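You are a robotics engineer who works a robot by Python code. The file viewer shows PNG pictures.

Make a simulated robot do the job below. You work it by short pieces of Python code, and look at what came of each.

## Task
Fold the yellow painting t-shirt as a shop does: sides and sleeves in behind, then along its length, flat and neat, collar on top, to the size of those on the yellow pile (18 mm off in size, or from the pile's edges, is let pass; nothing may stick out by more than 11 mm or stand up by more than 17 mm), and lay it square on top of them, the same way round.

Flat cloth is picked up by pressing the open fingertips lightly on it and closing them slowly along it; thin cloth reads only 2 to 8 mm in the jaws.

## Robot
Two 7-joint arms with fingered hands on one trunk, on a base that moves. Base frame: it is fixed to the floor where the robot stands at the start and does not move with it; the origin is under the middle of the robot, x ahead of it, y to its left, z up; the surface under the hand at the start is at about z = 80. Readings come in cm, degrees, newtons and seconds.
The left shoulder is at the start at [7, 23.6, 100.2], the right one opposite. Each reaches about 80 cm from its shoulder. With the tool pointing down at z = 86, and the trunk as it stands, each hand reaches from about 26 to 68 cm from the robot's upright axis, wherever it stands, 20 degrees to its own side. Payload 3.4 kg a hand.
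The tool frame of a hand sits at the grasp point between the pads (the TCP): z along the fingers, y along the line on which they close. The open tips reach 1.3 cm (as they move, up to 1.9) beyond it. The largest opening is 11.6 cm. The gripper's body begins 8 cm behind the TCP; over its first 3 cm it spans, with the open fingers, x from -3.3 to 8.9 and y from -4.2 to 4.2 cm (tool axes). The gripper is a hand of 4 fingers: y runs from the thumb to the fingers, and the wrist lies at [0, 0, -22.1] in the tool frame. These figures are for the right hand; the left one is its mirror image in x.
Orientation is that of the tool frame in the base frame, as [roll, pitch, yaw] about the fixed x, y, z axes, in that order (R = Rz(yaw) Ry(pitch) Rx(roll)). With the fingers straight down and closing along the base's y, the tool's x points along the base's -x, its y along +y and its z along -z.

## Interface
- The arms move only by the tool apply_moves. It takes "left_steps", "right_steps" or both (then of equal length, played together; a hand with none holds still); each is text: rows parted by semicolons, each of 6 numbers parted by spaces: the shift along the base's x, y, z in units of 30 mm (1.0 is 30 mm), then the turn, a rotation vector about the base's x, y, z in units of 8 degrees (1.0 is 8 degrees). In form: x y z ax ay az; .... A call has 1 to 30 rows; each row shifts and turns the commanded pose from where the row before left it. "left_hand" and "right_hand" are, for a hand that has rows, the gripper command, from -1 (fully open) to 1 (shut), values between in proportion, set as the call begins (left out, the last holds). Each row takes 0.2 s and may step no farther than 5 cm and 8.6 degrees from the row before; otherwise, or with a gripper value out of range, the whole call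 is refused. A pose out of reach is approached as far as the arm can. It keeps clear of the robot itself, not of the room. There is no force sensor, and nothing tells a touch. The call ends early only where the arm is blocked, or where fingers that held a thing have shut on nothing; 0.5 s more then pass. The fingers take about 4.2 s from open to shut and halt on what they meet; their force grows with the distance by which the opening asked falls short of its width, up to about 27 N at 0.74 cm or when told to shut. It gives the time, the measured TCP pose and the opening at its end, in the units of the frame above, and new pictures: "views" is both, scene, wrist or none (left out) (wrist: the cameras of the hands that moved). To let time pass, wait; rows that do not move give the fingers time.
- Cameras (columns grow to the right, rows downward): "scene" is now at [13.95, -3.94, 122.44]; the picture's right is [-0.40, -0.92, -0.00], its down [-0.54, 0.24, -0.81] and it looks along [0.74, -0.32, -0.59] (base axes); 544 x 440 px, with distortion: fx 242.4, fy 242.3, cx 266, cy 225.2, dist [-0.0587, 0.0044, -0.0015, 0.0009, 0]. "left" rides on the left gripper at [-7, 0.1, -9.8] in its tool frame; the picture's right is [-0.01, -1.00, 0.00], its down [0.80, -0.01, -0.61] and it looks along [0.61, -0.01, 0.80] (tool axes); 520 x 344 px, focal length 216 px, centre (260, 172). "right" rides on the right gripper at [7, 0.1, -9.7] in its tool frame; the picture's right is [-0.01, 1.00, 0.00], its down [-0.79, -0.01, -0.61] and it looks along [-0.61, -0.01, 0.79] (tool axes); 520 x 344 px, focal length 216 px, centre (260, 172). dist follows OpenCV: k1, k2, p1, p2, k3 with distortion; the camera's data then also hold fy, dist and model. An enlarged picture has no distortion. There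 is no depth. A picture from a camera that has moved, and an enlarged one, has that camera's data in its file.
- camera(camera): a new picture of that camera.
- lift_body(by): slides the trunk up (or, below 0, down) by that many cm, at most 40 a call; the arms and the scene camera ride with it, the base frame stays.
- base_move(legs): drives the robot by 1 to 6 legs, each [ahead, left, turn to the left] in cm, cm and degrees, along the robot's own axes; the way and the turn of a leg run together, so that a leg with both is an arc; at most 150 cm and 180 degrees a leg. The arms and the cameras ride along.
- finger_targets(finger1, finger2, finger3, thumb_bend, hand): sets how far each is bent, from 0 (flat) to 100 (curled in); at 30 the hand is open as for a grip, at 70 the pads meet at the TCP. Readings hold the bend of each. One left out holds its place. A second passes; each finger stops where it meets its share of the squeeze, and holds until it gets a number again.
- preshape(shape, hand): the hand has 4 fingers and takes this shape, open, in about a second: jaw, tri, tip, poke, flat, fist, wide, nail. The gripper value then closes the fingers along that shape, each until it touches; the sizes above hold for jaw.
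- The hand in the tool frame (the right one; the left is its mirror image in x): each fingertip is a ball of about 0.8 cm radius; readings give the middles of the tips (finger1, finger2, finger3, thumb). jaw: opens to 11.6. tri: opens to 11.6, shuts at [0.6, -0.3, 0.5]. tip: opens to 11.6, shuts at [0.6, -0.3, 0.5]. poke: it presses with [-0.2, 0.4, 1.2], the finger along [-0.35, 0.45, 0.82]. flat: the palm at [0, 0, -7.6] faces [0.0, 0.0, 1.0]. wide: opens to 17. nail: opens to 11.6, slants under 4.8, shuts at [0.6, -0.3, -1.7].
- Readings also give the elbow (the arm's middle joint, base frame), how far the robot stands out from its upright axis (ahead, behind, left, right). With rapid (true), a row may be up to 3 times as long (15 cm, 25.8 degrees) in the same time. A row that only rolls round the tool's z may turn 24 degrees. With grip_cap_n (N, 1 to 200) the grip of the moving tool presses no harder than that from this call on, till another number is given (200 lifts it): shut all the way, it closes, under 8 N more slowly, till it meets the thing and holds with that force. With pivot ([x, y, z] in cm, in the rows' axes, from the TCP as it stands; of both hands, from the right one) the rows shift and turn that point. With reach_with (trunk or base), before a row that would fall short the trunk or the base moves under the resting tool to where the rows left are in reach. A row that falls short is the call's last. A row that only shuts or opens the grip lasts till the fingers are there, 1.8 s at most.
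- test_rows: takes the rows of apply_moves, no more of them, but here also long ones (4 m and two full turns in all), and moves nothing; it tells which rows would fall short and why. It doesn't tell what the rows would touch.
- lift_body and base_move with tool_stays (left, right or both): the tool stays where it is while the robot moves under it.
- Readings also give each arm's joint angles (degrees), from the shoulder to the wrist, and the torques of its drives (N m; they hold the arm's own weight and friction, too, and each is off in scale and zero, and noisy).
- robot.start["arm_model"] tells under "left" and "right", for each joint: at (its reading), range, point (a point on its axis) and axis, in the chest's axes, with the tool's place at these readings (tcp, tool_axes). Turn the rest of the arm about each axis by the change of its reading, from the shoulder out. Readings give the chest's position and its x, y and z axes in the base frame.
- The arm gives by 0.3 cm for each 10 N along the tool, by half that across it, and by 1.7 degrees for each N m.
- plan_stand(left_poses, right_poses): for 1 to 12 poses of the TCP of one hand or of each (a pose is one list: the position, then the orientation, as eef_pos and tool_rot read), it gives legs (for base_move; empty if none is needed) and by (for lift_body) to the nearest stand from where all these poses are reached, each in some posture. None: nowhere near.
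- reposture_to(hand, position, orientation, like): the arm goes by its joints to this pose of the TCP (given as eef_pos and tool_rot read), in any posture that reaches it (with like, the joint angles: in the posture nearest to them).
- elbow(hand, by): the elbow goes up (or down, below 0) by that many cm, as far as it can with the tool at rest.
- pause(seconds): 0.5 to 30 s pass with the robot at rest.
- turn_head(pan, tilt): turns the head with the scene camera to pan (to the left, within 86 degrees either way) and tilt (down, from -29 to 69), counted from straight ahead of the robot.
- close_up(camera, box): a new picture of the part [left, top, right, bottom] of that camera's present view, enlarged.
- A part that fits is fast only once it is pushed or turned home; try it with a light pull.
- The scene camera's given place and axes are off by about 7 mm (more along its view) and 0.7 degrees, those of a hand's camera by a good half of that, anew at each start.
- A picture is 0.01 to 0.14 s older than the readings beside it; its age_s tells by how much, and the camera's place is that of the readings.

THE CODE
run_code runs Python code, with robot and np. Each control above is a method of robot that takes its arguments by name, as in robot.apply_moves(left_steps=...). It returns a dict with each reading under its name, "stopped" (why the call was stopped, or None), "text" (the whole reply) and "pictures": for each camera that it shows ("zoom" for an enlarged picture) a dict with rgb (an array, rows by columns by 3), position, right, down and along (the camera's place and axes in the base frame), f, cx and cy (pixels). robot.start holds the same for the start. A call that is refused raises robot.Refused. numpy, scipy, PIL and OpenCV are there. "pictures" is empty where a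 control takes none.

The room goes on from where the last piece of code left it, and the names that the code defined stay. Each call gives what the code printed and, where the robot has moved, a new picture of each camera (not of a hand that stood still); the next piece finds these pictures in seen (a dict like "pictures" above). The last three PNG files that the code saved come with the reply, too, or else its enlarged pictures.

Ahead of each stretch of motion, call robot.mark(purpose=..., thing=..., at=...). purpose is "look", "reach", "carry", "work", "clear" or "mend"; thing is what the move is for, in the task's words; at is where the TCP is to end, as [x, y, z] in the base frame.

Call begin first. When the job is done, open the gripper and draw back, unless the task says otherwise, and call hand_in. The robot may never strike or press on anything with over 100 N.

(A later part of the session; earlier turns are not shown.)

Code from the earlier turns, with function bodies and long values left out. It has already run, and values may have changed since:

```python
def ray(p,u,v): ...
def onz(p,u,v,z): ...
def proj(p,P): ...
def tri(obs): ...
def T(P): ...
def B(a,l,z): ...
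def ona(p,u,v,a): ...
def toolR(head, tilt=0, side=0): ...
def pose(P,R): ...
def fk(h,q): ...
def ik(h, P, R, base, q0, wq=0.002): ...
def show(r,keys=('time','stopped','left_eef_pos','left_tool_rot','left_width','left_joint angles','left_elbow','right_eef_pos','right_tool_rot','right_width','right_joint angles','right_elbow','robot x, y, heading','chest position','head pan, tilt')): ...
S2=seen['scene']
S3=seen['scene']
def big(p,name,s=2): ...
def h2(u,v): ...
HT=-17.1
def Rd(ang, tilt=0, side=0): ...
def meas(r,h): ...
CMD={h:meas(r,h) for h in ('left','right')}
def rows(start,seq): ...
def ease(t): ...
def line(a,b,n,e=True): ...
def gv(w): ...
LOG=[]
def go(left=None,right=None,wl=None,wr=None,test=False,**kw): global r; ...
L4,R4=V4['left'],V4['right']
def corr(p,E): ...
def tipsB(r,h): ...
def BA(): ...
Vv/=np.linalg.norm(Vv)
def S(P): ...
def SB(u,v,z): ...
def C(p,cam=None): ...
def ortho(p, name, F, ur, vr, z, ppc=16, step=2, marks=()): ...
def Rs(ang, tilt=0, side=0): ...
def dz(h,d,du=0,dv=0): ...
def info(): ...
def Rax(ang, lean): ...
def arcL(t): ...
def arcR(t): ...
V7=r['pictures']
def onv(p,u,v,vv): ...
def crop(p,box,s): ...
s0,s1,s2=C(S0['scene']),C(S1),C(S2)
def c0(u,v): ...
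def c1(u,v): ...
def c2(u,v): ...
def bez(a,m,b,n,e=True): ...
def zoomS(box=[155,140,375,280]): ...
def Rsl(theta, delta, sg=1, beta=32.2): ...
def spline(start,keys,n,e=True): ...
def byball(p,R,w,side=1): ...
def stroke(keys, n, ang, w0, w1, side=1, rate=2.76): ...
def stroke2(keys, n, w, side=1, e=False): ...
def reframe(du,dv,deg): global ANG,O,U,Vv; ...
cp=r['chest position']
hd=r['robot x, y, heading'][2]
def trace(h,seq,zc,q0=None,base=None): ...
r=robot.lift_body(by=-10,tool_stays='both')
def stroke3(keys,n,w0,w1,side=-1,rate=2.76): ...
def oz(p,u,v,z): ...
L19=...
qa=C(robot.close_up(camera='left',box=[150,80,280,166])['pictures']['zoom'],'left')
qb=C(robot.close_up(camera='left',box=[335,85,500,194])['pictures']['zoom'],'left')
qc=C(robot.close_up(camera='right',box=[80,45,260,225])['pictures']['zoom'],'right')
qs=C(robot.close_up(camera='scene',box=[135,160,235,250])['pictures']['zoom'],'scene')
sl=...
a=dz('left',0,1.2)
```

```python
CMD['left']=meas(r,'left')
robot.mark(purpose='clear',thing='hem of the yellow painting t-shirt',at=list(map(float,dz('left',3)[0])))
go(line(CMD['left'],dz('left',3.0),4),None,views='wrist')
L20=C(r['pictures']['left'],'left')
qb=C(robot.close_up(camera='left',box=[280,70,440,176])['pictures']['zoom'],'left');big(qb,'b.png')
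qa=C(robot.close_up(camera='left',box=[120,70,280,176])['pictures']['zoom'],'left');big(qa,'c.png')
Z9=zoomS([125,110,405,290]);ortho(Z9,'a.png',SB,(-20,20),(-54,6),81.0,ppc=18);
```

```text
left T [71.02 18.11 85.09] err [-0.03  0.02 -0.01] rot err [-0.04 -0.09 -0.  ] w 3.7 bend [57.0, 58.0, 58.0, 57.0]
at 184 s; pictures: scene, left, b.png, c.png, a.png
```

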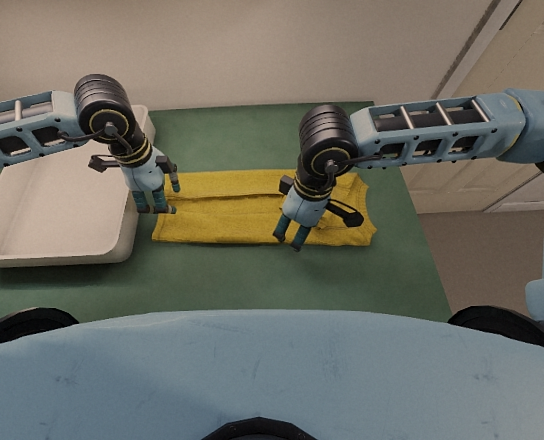

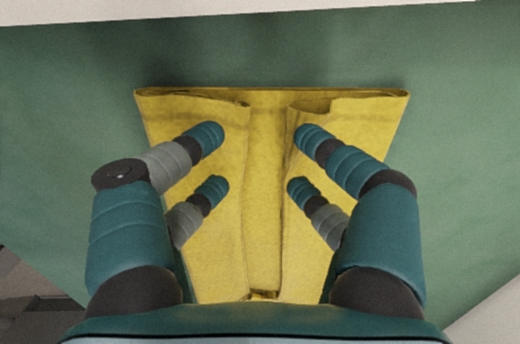

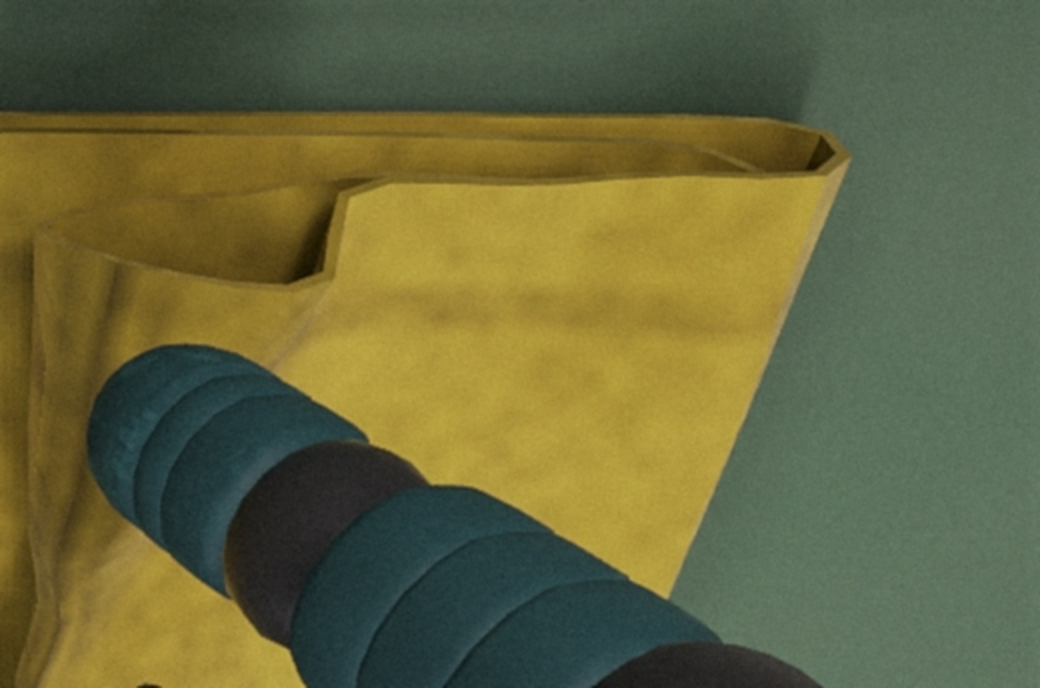

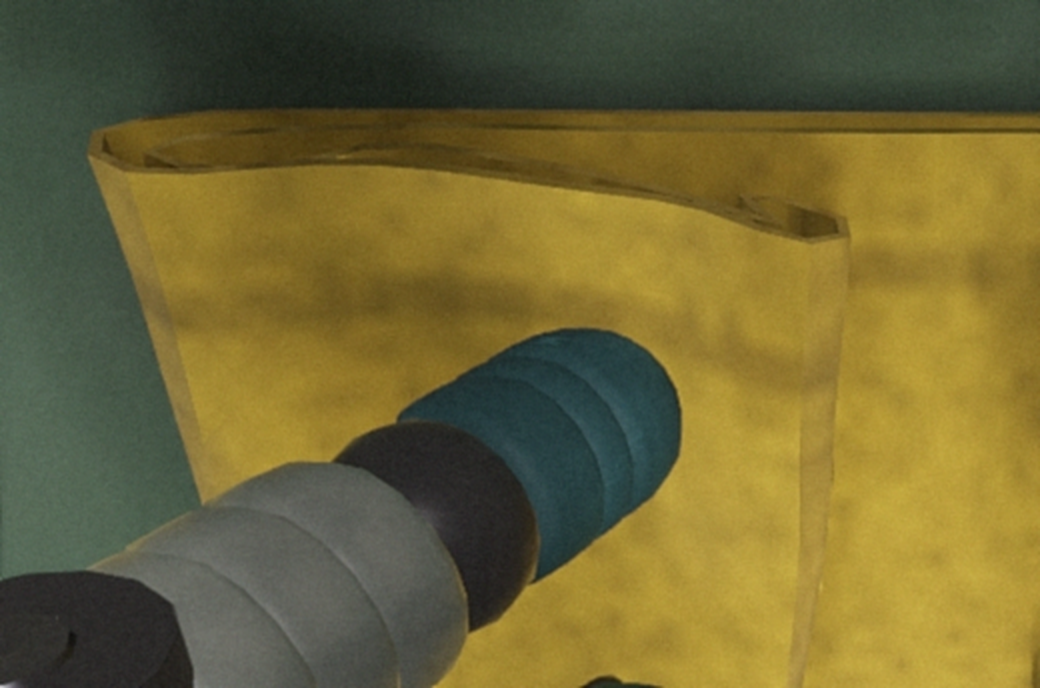

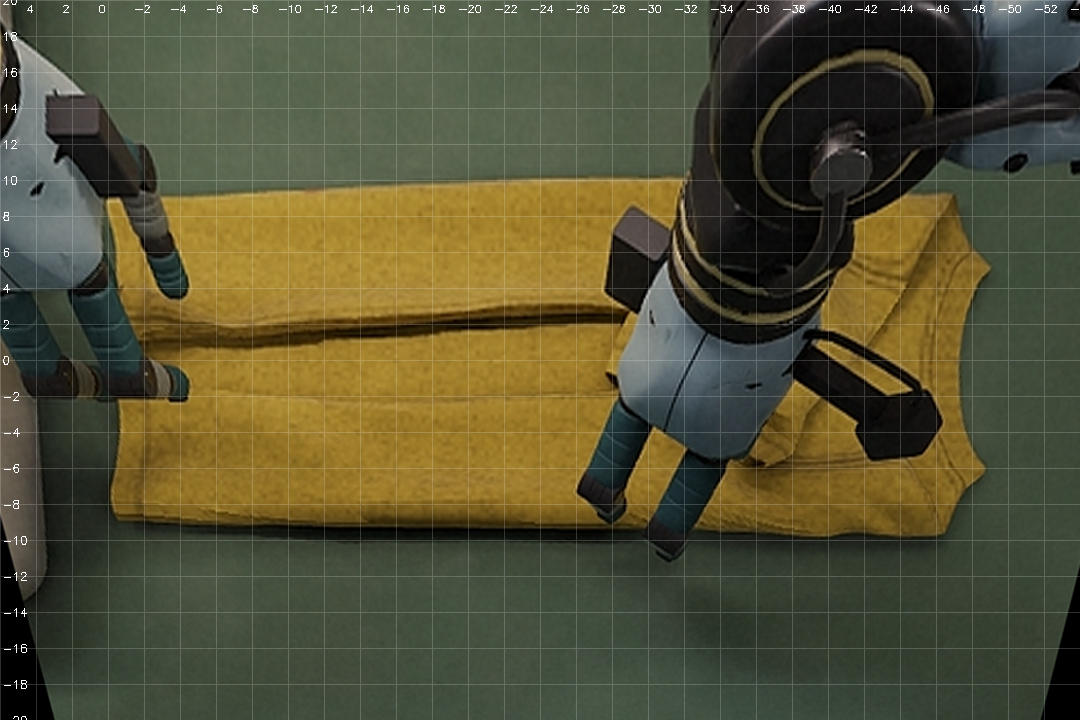

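```python
qs=C(robot.close_up(camera='scene',box=[140,160,230,233])['pictures']['zoom'],'scene');big(qs,'a.png')
qr=C(robot.close_up(camera='right',box=[150,200,350,332])['pictures']['zoom'],'right');big(qr,'b.png')
ql=C(robot.close_up(camera='left',box=[200,220,330,306])['pictures']['zoom'],'left');big(ql,'c.png')
```

```text
at 184 s; pictures: a.png, b.png, c.png
```

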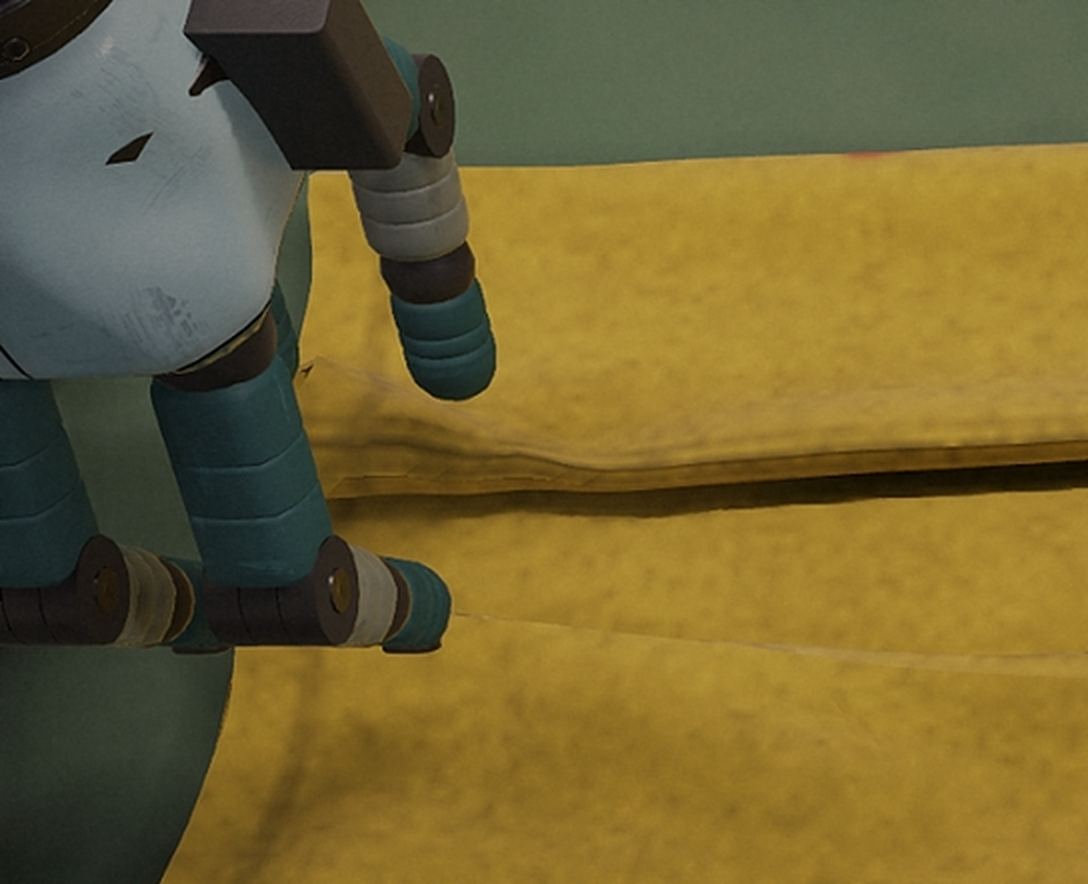

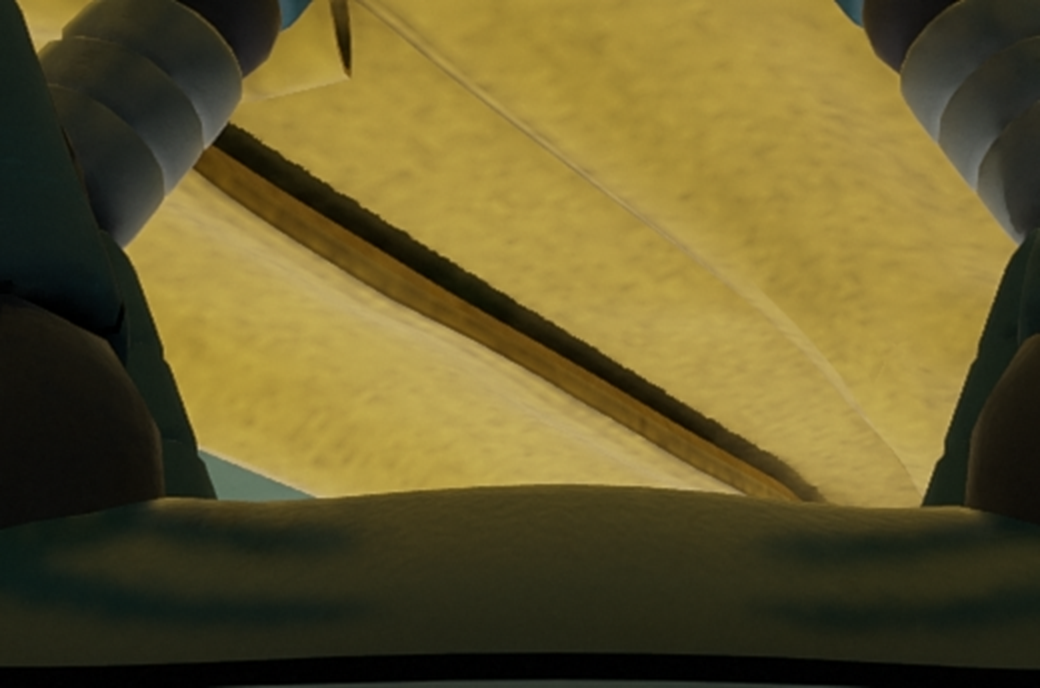

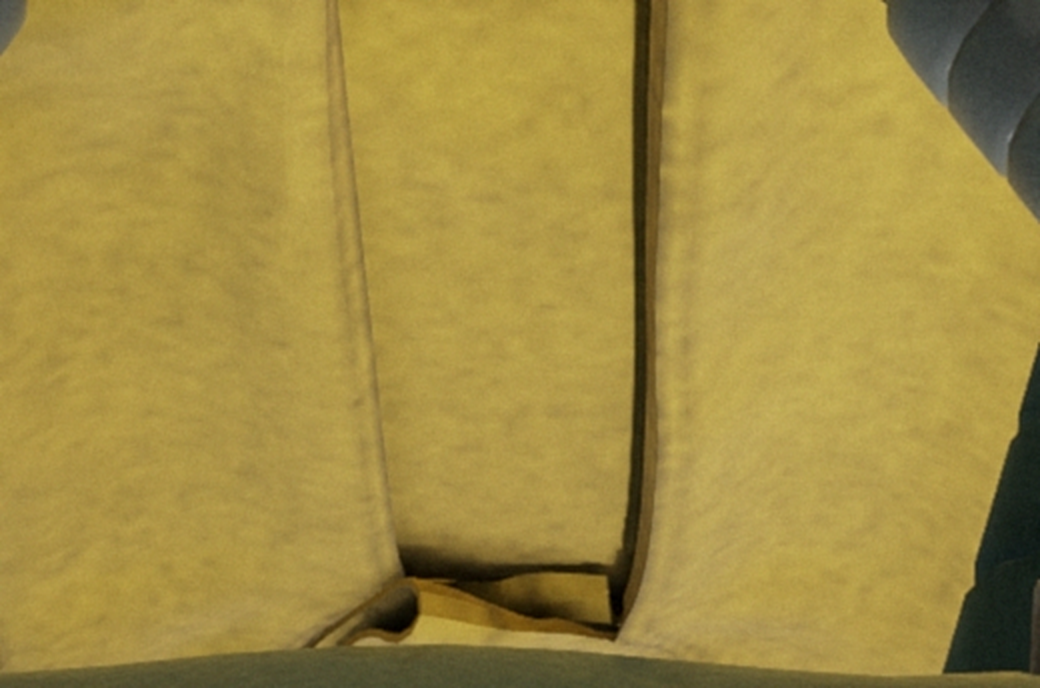

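```python
X,e=tri([(qs,*h2(313,362)),(qb,*h2(325,277))]);print(S(X),e)
X,e=tri([(qs,*h2(308,172)),(qb,*h2(835,180))]);print(S(X),e)
show(r)
```

```text
[ 3.71 -1.3  81.84] [0.03, 0.03]
[ 8.34 -0.3  81.77] [0.01, 0.01]
time 183.6 
stopped None 
left_eef_pos [73.21, -3.57, 85.09] [71.02 18.11 85.09]
left_tool_rot [-179.8, 0.0, -110.9] 
left_width 3.7 
left_joint angles [96.2, 62.0, -102.4, 125.1, -91.9, 82.6, 62.6] 
left_elbow [66.6, 26.1, 111.3] 
right_eef_pos [56.85, -27.13, 84.02] [62.31 -9.21 84.02]
right_tool_rot [175.0, 0.0, -144.3] 
right_width 4.98 
right_joint angles [93.0, 37.1, -100.9, 127.4, -89.6, 78.5, 123.4] 
right_elbow [44.7, -55.8, 110.9] 
robot x, y, heading [29.21, -9.69, -20.4] 
chest position [29.68, -9.66, 110.24] 
head pan, tilt [-0.1, 64.0]
at 184 s; pictures: none, as the robot has not moved
```

```python
qt=C(robot.close_up(camera='scene',box=[70,95,190,275])['pictures']['zoom'],'scene');big(qt,'a.png')
# rim edge seen by left hand camera in several poses -> line (v,z)
def rimplane(p,pts):
    o,d1=ray(p,*pts[0]);o,d2=ray(p,*pts[1]);n=np.cross(d1,d2);return o,n/np.linalg.norm(n)
PL=[rimplane(L20,[(10,29),(470,2)]),rimplane(L19,[h2(10,77),h2(1030,31)]),rimplane(C(V7['left'],'left'),[h2(330,51),h2(1030,6)]),rimplane(C(L4),[h2(680,56),h2(1030,32)])]
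for o,n in PL:
    for z in (80,86.6):
        out=[]
        for u in (-6,6):
            p=SB(u,0,z);out.append(-((p-o)@n)/(Vv@n))
        print(np.round(S(o),1),z,np.round(out,2))
S4=C(LOG[0]['pictures']['scene'],'scene')
big(S2,'b.png');big(S3,'c.png')
```

```text
[-0.8  3.9 95. ] 80 [3.23 4.04]
[-0.8  3.9 95. ] 86.6 [3.35 4.17]
[-2.5  4.  93.5] 80 [3.11 3.86]
[-2.5  4.  93.5] 86.6 [3.43 4.19]
[-5.6  3.6 94.7] 80 [3.33 4.09]
[-5.6  3.6 94.7] 86.6 [3.43 4.18]
[-14.1   3.8  97.8] 80 [2.83 3.56]
[-14.1   3.8  97.8] 86.6 [3.37 4.1 ]
at 184 s; pictures: a.png, b.png, c.png
```

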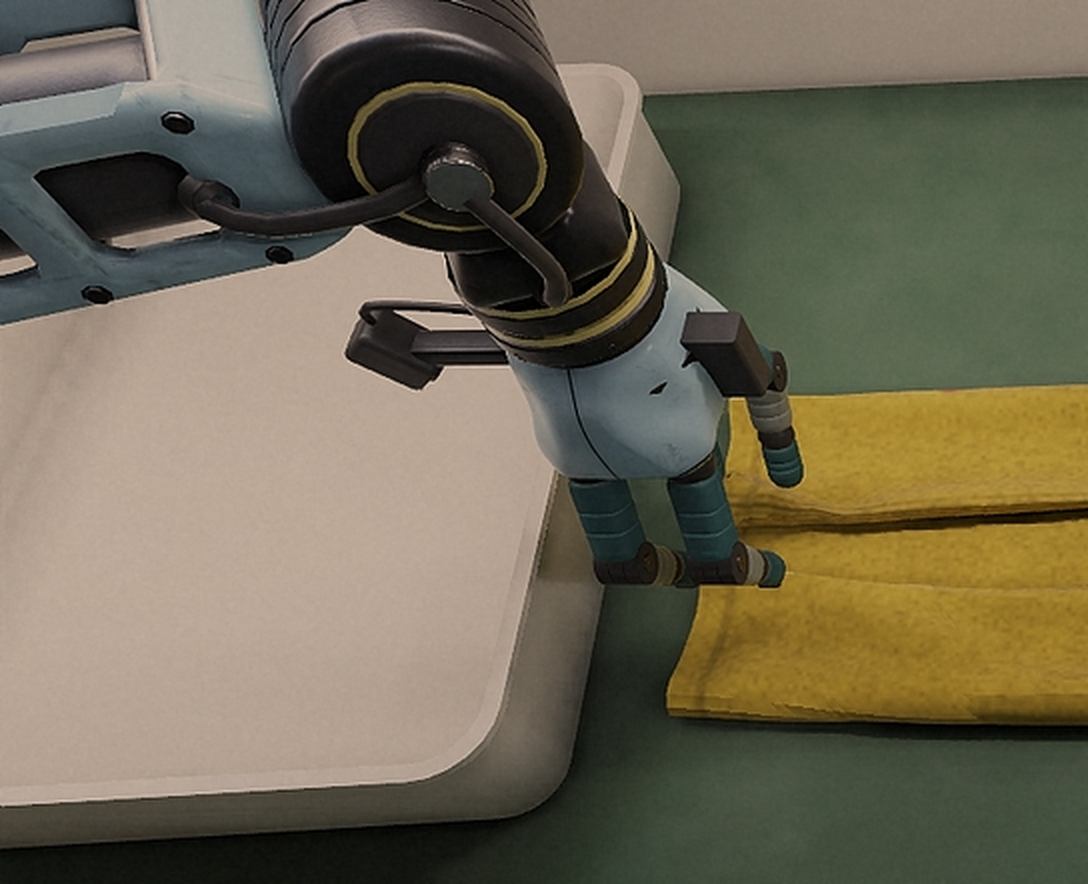

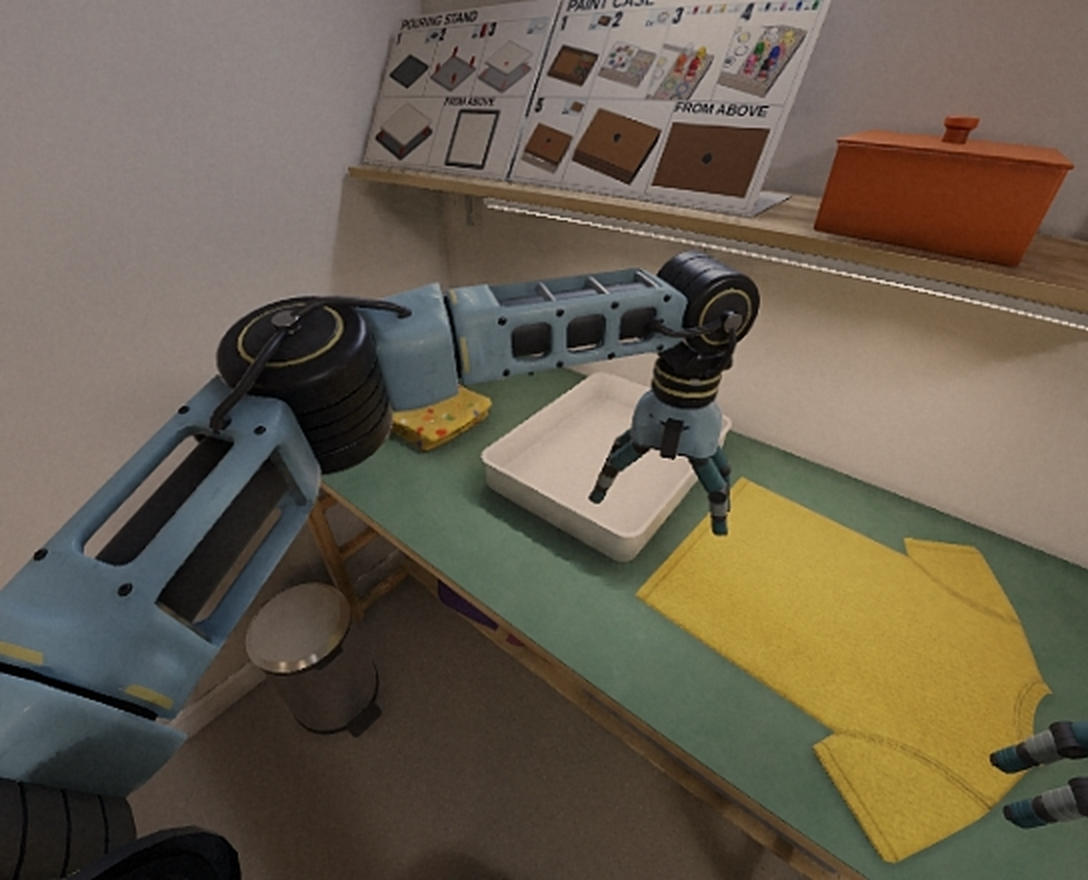

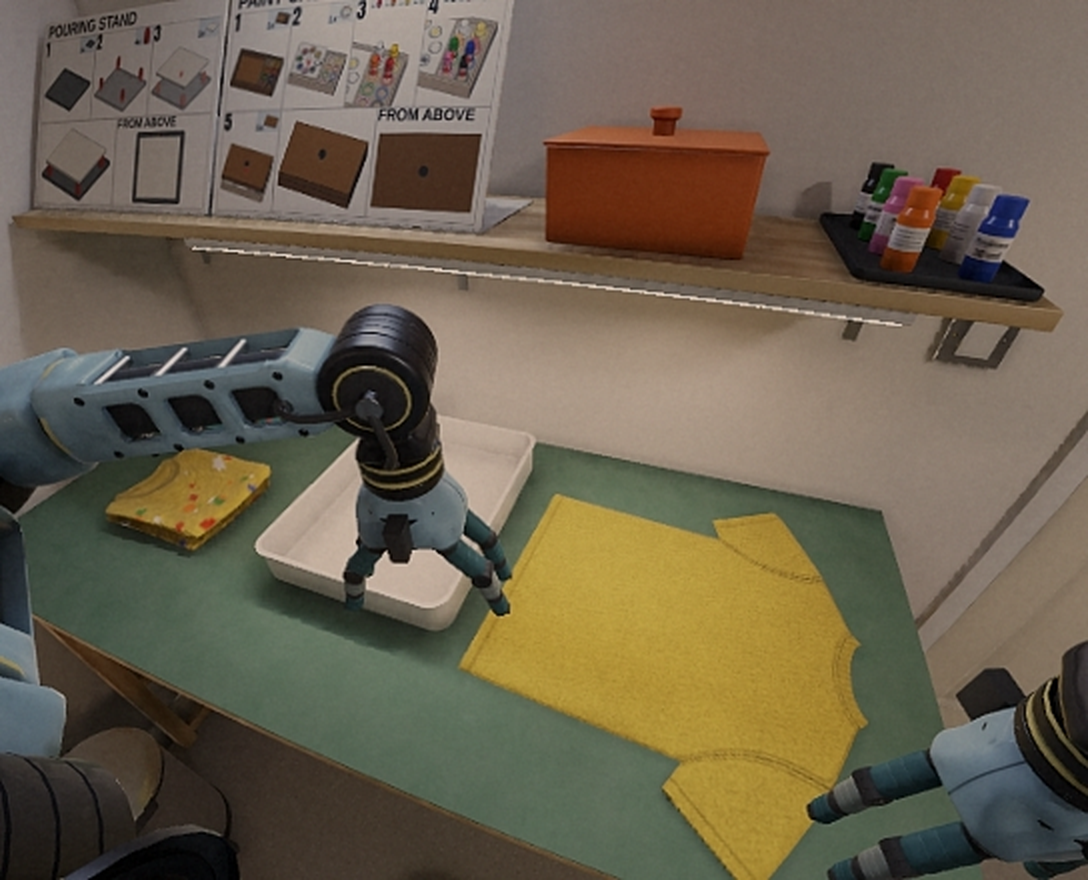

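```python
s3=C(S3)
for n,a,b in [('shelf left top',(348,169),(13,217)),('tube left',(484,204),(191,245))]:
    X,e=tri([(s2,*h2(*a)),(s3,*h2(*b))]);print(n,T(X),e)
X,e=tri([(s0,*h2(617,94)),(s3,*h2(903,325))]);print('tube right',T(X),e)
X,e=tri([(s0,*h2(722,77)),(s3,*h2(1056,329))]);print('shelf right bottom',T(X),e)
def basepose(a,l,zc,hT): 
    p=B(a,l,zc);return [p[0],p[1],zc,hT+HT]
print(T(cp),hd-HT)
for l0,zc in [(4,110),(4,116)]:
    b=basepose(31.3,l0,zc,-3.3);print(b)
    trace('left',[(SB(-6.3,-3,81.5),Rs(270)),(SB(-6.3,-14,92),Rs(270)),(SB(-6.3,-28,96),Rs(270)),(SB(-6.3,-43,84),Rs(270)),(SB(-6.3,-24,82),Rs(270))],zc,q0=[93,61,-105,124,-95,79,150],base=b)
    trace('right',[(SB(6.3,-3,81.5),Rs(270)),(SB(6.3,-14,92),Rs(270)),(SB(6.3,-28,96),Rs(270)),(SB(6.3,-43,84),Rs(270)),(SB(6.3,-24,82),Rs(270))],zc,q0=[93,20,-100,80,-90,79,0],base=b)
```

```text
shelf left top [ 80.69 114.63 126.39] [0.05, 0.05]
tube left [ 82.56  75.13 122.95] [0.0, 0.0]
tube right [ 79.87 -17.35 123.25] [0.05, 0.05]
shelf right bottom [ 79.17 -29.32 125.08] [0.05, 0.05]
[ 31.26  -0.49 120.02] -3.299999999999997
[np.float64(31.09248266411695), np.float64(-5.380290120577795), 110, -20.400000000000002]
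    left [-6.3 -3.  81.5] [  92.   57. -106.  133.  -99.   79.  167.] 0.0 [ 58.  48. 110.]
    left [ -6.3 -14.   92. ] [ 133.   25. -120.  124.  -60.   63.  171.] 0.02 [ 60.  35. 126.]
    left [ -6.3 -28.   96. ] [ 134.   -3. -112.   98.  -45.   67.  171.] 0.0 [ 59.  22. 128.]
    left [ -6.3 -43.   84. ] [  68.  -22.  -78.   69. -114.   94.  171.] 3.41 [ 61.  13. 101.]
    left [ -6.3 -24.   82. ] [  48.    6.  -66.  107. -128.  114.  171.] 0.89 [61. 26. 92.]
    right [ 6.3 -3.  81.5] [ 81. -22. -91.  44. -98.  85. -23.] 0.52 [ 61.  -8. 106.]
    right [  6.3 -14.   92. ] [ 90.   4. -83.  77. -91.  97. -16.] 0.0 [ 64. -20. 111.]
    right [  6.3 -28.   96. ] [ 92.  30. -78.  97. -87. 102. -21.] 0.0 [ 61. -32. 111.]
    right [  6.3 -43.   84. ] [ 80.  57. -85. 107. -96.  88. -39.] 0.0 [ 52. -42. 107.]
    right [  6.3 -24.   82. ] [  79.   24.  -88.   94. -100.   89.  -19.] 0.0 [ 62. -30. 105.]
[np.float64(31.09248266411695), np.float64(-5.380290120577795), 116, -20.400000000000002]
    left [-6.3 -3.  81.5] [  84.   54. -110.  129. -109.   73.  167.] 0.0 [ 58.  47. 113.]
    left [ -6.3 -14.   92. ] [ 134.   15. -132.  125.  -61.   48.  171.] 0.02 [ 60.  31. 134.]
    left [ -6.3 -28.   96. ] [ 133.   -8. -120.  100.  -45.   56.  171.] 0.0 [ 59.  20. 133.]
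    left [ -6.3 -43.   84. ] [  58.  -22.  -80.   67. -125.   91.  171.] 2.92 [ 60.  13. 104.]
    left [ -6.3 -24.   82. ] [  45.    8.  -72.  104. -133.  107.  171.] 0.0 [59. 27. 97.]
    right [ 6.3 -3.  81.5] [  72.  -22.  -91.   42. -106.   80.  -24.] 1.0 [ 61.  -8. 109.]
    right [  6.3 -14.   92. ] [ 82.   4. -83.  77. -99.  94. -17.] 0.0 [ 64. -20. 113.]
    right [  6.3 -28.   96. ] [ 83.  31. -79.  99. -94.  99. -21.] 0.0 [ 61. -33. 114.]
    right [  6.3 -43.   84. ] [  71.   55.  -85.  105. -103.   83.  -40.] 0.0 [ 52. -42. 111.]
    right [  6.3 -24.   82. ] [  71.   22.  -88.   90. -107.   85.  -21.] 0.0 [ 61. -29. 108.]
at 184 s; pictures: none, as the robot has not moved
```

```python
def resid(h,seq,b,q0):
    q=np.array(q0,float);m=0;qs=[]
    for P,R in seq:
        q,e,el=ik(h,P,R,b,q,wq=0.001);m=max(m,e);qs.append(q)
    return m,qs
LS=[(SB(-6.6,-3,81.5),Rs(90,4)),(SB(-6.6,-43.5,84),Rs(90,4))]
RS=[(SB(6.6,-3,81.5),Rs(270,-4)),(SB(6.6,-43.5,84),Rs(270,-4))]
for a0 in (28,31.3,33):
  for l0 in (0,3,6,9):
    for hT in (-3.3,):
        b=basepose(a0,l0,110,hT)
        ml,ql=resid('left',LS,b,[93,61,-105,124,-95,79,-20]);mr,qr_=resid('right',RS,b,[93,20,-100,80,-90,79,0])
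        print(a0,l0,hT,round(ml,2),round(mr,2),np.round(ql[1]),np.round(qr_[0]))
```

```text
28 0 -3.3 0.01 4.61 [  82.  -22.  -91.   67. -101.   89.   -1.] [ 81. -22. -90.  41. -95.  78. -27.]
28 3 -3.3 2.02 3.0 [  81.  -22.  -90.   67. -103.   86.   -1.] [ 81. -22. -90.  38. -94.  81. -29.]
28 6 -3.3 4.04 1.47 [  81.  -22.  -90.   68. -104.   81.   -1.] [ 82. -22. -90.  34. -94.  84. -33.]
28 9 -3.3 6.07 0.03 [  80.  -22.  -90.   68. -105.   77.   -1.] [ 82. -22. -91.  31. -92.  87. -37.]
31.3 0 -3.3 0.02 3.38 [  81.  -22.  -90.   73. -103.   91.    5.] [ 81. -22. -90.  45. -96.  81. -22.]
31.3 3 -3.3 2.03 1.68 [  80.  -22.  -90.   73. -104.   87.    4.] [ 81. -22. -90.  42. -95.  84. -25.]
31.3 6 -3.3 4.05 0.06 [  80.  -22.  -90.   73. -105.   83.    4.] [ 81. -22. -90.  39. -94.  87. -28.]
31.3 9 -3.3 6.08 0.0 [  79.  -22.  -90.   72. -106.   78.    4.] [ 86. -13. -98.  51. -85.  84. -25.]
33 0 -3.3 0.12 2.8 [  80.  -22.  -90.   76. -104.   92.    8.] [ 80. -22. -90.  47. -96.  82. -20.]
33 3 -3.3 2.12 1.06 [  80.  -22.  -90.   76. -104.   87.    7.] [ 81. -22. -90.  45. -95.  85. -23.]
33 6 -3.3 4.13 0.0 [  79.  -22.  -90.   75. -105.   83.    6.] [ 85. -19. -98.  48. -85.  84. -23.]
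33 9 -3.3 6.15 0.0 [  79.  -22.  -90.   75. -106.   79.    6.] [ 86. -11. -98.  58. -85.  83. -21.]
at 184 s; pictures: none, as the robot has not moved
```

```python
robot.mark(purpose='reach',thing='hem of the yellow painting t-shirt',at=list(map(float,SB(6.6,-3.2,85.2))))
r=robot.base_move(legs=[[0,9,0]],tool_stays='both');show(r)
for h in CMD: CMD[h]=meas(r,h)
hl=(SB(-6.6,-3.2,85.2),Rs(90,4));hr=(SB(6.6,-3.2,85.2),Rs(270,-4))
sl=spline(CMD['left'],[(.6,SB(-6.6,-3.3,85.6),Rs(100,4)),(1,*hl)],20)
sr=spline(CMD['right'],[(.3,SB(1.5,-25,86.5),Rs(184)),(.7,SB(6.6,-12,86.5),Rs(240,-3)),(1,*hr)],20)
t=go(sl,sr,test=True)
```

```text
time 186.2 
stopped None 
left_eef_pos [73.14, -3.72, 85.1] [71.   17.95 85.1 ]
left_tool_rot [-179.8, 0.1, -110.7] 
left_width 3.7 
left_joint angles [95.9, 43.6, -101.3, 120.3, -90.3, 81.7, 76.1] 
left_elbow [73.6, 26.6, 111.8] 
right_eef_pos [56.81, -27.24, 83.98] [62.31 -9.33 83.98]
right_tool_rot [175.0, 0.1, -144.3] 
right_width 4.98 
right_joint angles [93.8, 58.5, -102.5, 135.5, -90.6, 80.3, 110.2] 
right_elbow [38.8, -52.2, 110.6] 
robot x, y, heading [32.39, -1.23, -20.3] 
chest position [32.76, -1.44, 110.06] 
head pan, tilt [-0.1, 64.0] 
every row is in reach
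left fingertips at the last pose, as now bent (base frame): [[70.6, 0.5, 84.9], [67.0, 1.9, 84.7], [65.2, -3.0, 84.6], [68.6, -4.4, 84.8]]
right fingertips at the last pose, as now bent (base frame): [[80.7, -9.7, 84.6], [77.2, -8.3, 84.9], [79.6, -2.2, 84.9], [83.0, -3.5, 84.6]]
at 186 s; pictures: scene
```

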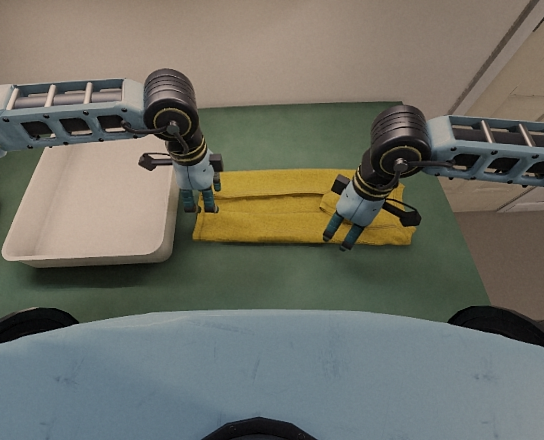

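```python
go(sl,sr,wl=4.3,wr=4.3,views='wrist');show(r)
L21=C(r['pictures']['left'],'left');R21=C(r['pictures']['right'],'right');big(L21,'a.png');big(R21,'b.png')
Z9=zoomS([160,110,440,290]);ortho(Z9,'c.png',SB,(-20,20),(-54,6),81.0,ppc=18);
```

```text
Traceback (most recent call last):
  File "code73", line 2, in <module>
    go(sl,sr,wl=4.3,wr=4.3,views='wrist');show(r)
    ~~^^^^^^^^^^^^^^^^^^^^^^^^^^^^^^^^^^^
  File "code11", line 35, in go
    r=robot.apply_moves(**a,**kw);LOG.append(r)
Refused: row 8 steps farther than a row can; nothing moved
at 186 s; pictures: scene
```

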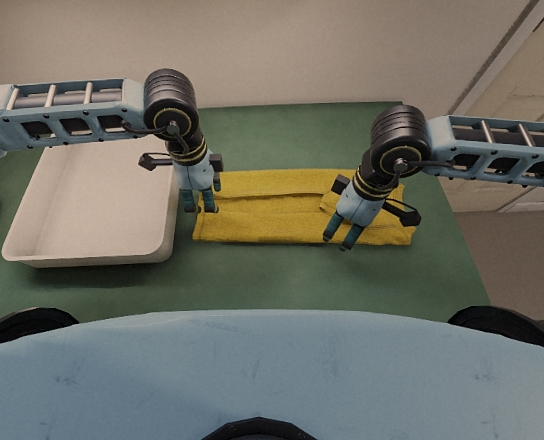

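```python
def maxstep(h,s):
    a=np.array([[float(x) for x in q.split()] for q in rows(CMD[h],s).split(';')]);return np.linalg.norm(a[:,:3],axis=1).max()*3,np.linalg.norm(a[:,3:],axis=1).max()*8
sl=spline(CMD['left'],[(.65,SB(-6.6,-3.3,85.6),Rs(105,4)),(1,*hl)],23)
sr=spline(CMD['right'],[(.3,SB(1.5,-25,86.5),Rs(184)),(.7,SB(6.6,-12,86.5),Rs(234,-3)),(1,*hr)],23)
print(maxstep('left',sl),maxstep('right',sr))
go(sl,sr,wl=4.3,wr=4.3,views='wrist');show(r)
L21=C(r['pictures']['left'],'left');R21=C(r['pictures']['right'],'right');big(L21,'a.png');big(R21,'b.png')
Z9=zoomS([160,110,440,290]);ortho(Z9,'c.png',SB,(-20,20),(-54,6),81.0,ppc=18);
```

```text
(np.float64(0.5760760887243976), np.float64(6.561911185013098)) (np.float64(2.134825231722728), np.float64(7.074332330333372))
left T [65.21 18.79 85.19] err [ 0.01  0.12 -0.01] rot err [-0.06  0.13  0.01] w 4.26 bend [56.0, 56.0, 55.0, 55.0]
right T [78.41 17.88 85.16] err [ 0.05  0.12 -0.04] rot err [-0.19  0.07  0.03] w 4.29 bend [56.0, 56.0, 55.0, 55.0]
time 191.2 
stopped None 
left_eef_pos [67.85, -1.21, 85.19] [65.21 18.79 85.19]
left_tool_rot [-179.9, 3.9, 158.9] 
left_width 4.26 
left_joint angles [98.1, 48.2, -103.6, 136.4, -95.8, 80.7, -2.2] 
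left_elbow [72.8, 28.7, 112.3] 
right_eef_pos [80.2, -5.97, 85.16] [78.41 17.88 85.16]
right_tool_rot [179.8, 4.0, -21.1] 
right_width 4.29 
right_joint angles [89.1, -13.5, -94.6, 53.3, -84.6, 87.6, -22.9] 
right_elbow [58.3, -26.4, 109.5] 
robot x, y, heading [32.39, -1.24, -20.3] 
chest position [32.87, -1.26, 110.09] 
head pan, tilt [-0.1, 64.0]
at 191 s; pictures: scene, right, left, a.png, b.png, c.png
```

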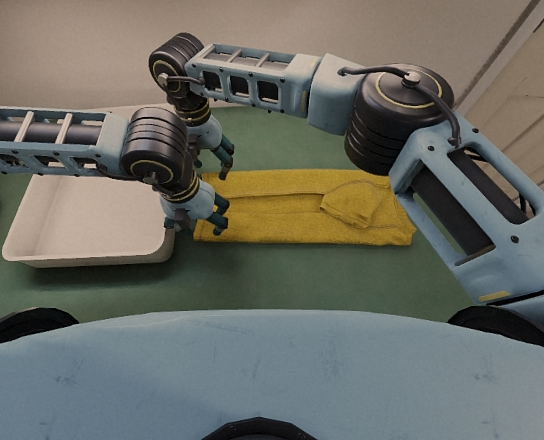

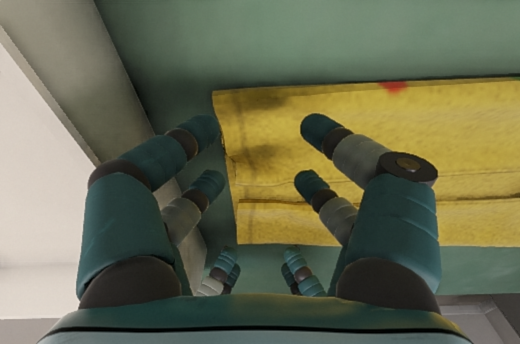

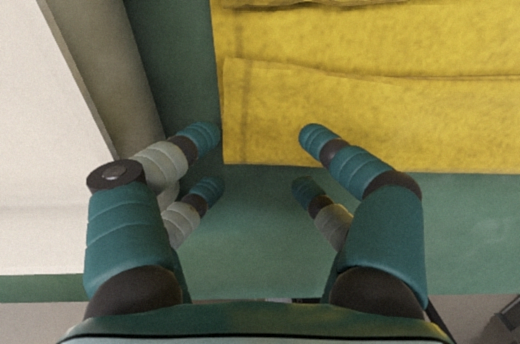

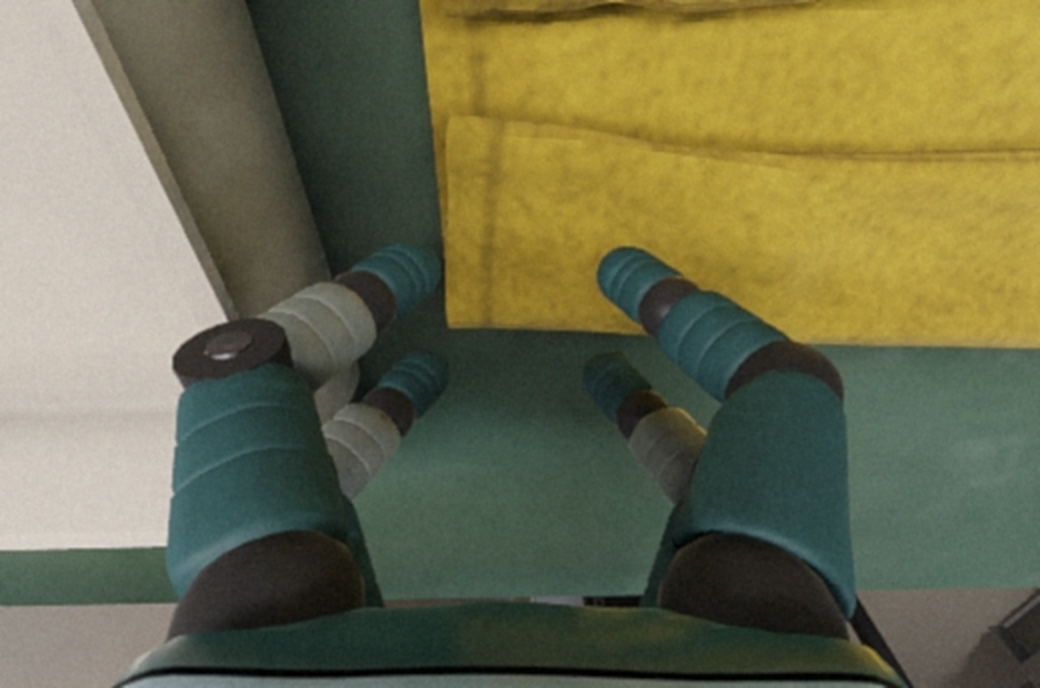

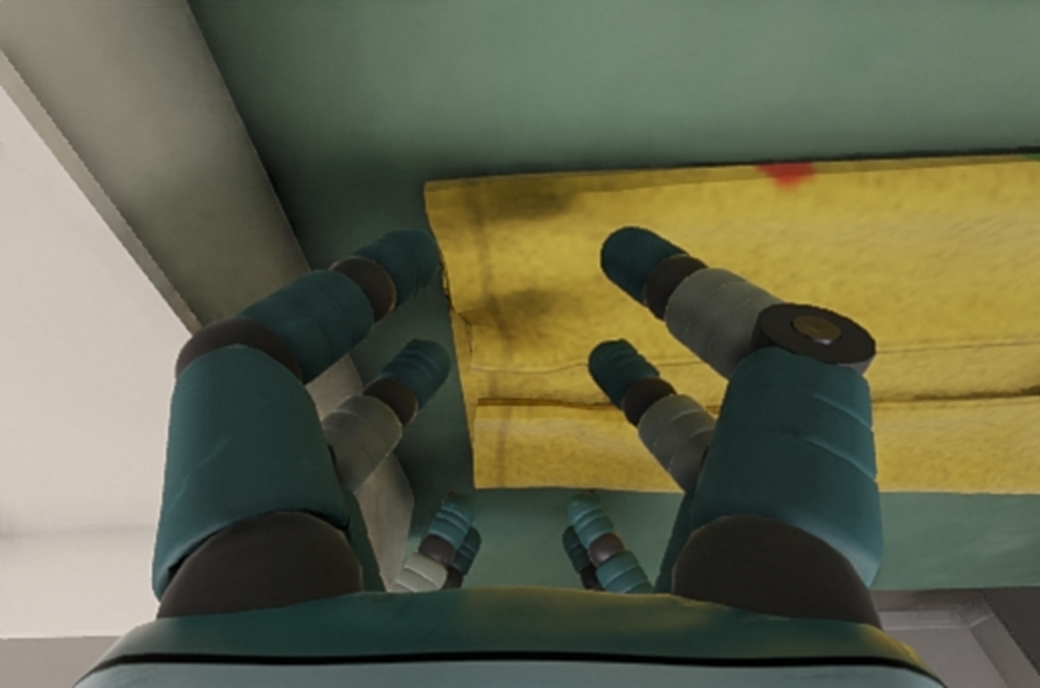

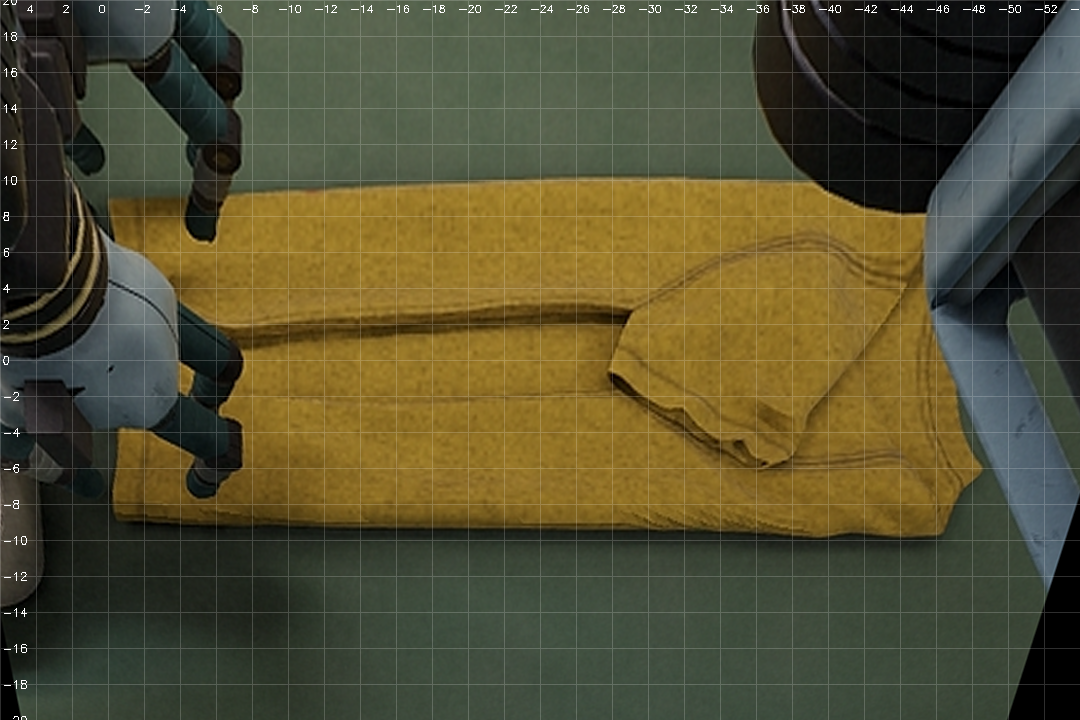

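```python
for n,p,uv,z in [('near corner',L21,(448,327),81),('near flap corner',L21,(449,116),80.8),('base edge',L21,(424,30),80.2),('base edge',L21,(441,190),80.2),('far corner',R21,(425,184),81),('far flap',R21,(447,290),80.7),('rim',L21,(232,316),86.6),('rim',L21,(105,5),86.6),('rimR',R21,(203,333),86.6),('rimR',R21,(3,50),86.6),('foot',L21,(330,275),80)]:
    print(n,S(onz(p,*h2(*uv),z)))
for h in ('left','right'): print(h,[S(p) for p in tipsB(r,h)])
# knuckle centre (hub on its side face) from the left hand picture, on the plane of that face
P,R=meas(r,'left');o,dd=ray(L21,*h2(229,349));ot=R.inv().apply(o-P);dt=R.inv().apply(dd);print('hub',ot+dt*(-2.75-ot[0])/dt[0])
o,dd=ray(L21,*h2(173,366));dt=R.inv().apply(dd);print('outer',ot+dt*(-2.7-ot[0])/dt[0])
```

```text
near corner [-8.91 -0.36 81.  ]
near flap corner [-1.55 -0.91 80.8 ]
base edge [ 0.58 -0.26 80.2 ]
base edge [-3.88 -0.38 80.2 ]
far corner [ 9.15  0.04 81.  ]
far flap [ 4.95 -0.12 80.7 ]
rim [-5.32  3.72 86.6 ]
rim [ 0.53  3.76 86.6 ]
rimR [ 7.77  4.63 86.6 ]
rimR [13.37  4.92 86.6 ]
foot [-7.23  4.26 80.  ]
left [array([-4.61, -0.23, 84.87]), array([-8.47, -0.19, 84.66]), array([-8.4, -6. , 84.6]), array([-4.72, -5.98, 84.84])]
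right [array([ 8.55, -5.9 , 84.62]), array([ 4.74, -5.96, 84.91]), array([ 4.72, -0.09, 84.78]), array([ 8.45, -0.2 , 84.69])]
hub [-2.75  4.7  -4.35]
outer [-2.7   5.39 -4.74]
at 191 s; pictures: none, as the robot has not moved
```

```python
gl=(SB(-6.35,-3.2,81.5),Rs(90,1.5,-3));gr=(SB(6.55,-2.9,81.5),Rs(270,-1.5,-3))
sl=line(CMD['left'],gl,6);sr=line(CMD['right'],gr,6)
t=go(sl,sr,test=True)
if 'every row is in reach' in t['text']:
    robot.mark(purpose='reach',thing='hem of the yellow painting t-shirt',at=list(map(float,gr[0])))
    go(sl,sr,views='wrist');info()
    big(r['pictures']['left'],'a.png');big(r['pictures']['right'],'b.png')
```

```text
every row is in reach
left fingertips at the last pose, as now bent (base frame): [[70.9, 0.6, 81.0], [67.4, 2.0, 80.8], [65.3, -3.4, 81.1], [68.7, -4.7, 81.2]]
right fingertips at the last pose, as now bent (base frame): [[80.9, -9.1, 81.2], [77.4, -7.7, 81.3], [79.5, -2.2, 80.9], [82.9, -3.6, 80.9]]
left T [65.47 18.75 81.68] err [0.03 0.09 0.18] rot err [ 0.06 -0.13  0.14] w 4.29 bend [55.0, 55.0, 55.0, 55.0]
right T [78.3  18.18 81.56] err [-0.04  0.12  0.06] rot err [ 0.22  0.02 -0.11] w 4.33 bend [55.0, 55.0, 55.0, 55.0]
   left [5.65, -0.68, 3.57, 1.53, 0.13, -0.09, -0.1] [[-1.96, 2.85, 0.45], [1.9, 2.9, 0.4], [1.84, -2.91, 0.47], [-1.85, -2.9, 0.48]]
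   right [11.76, -1.44, 4.22, -0.8, 0.02, -0.01, -0.04] [[1.94, 2.82, 0.42], [-1.88, 2.88, 0.39], [-1.89, -2.99, 0.5], [1.84, -2.88, 0.33]]
at 193 s; pictures: scene, right, left, a.png, b.png
```

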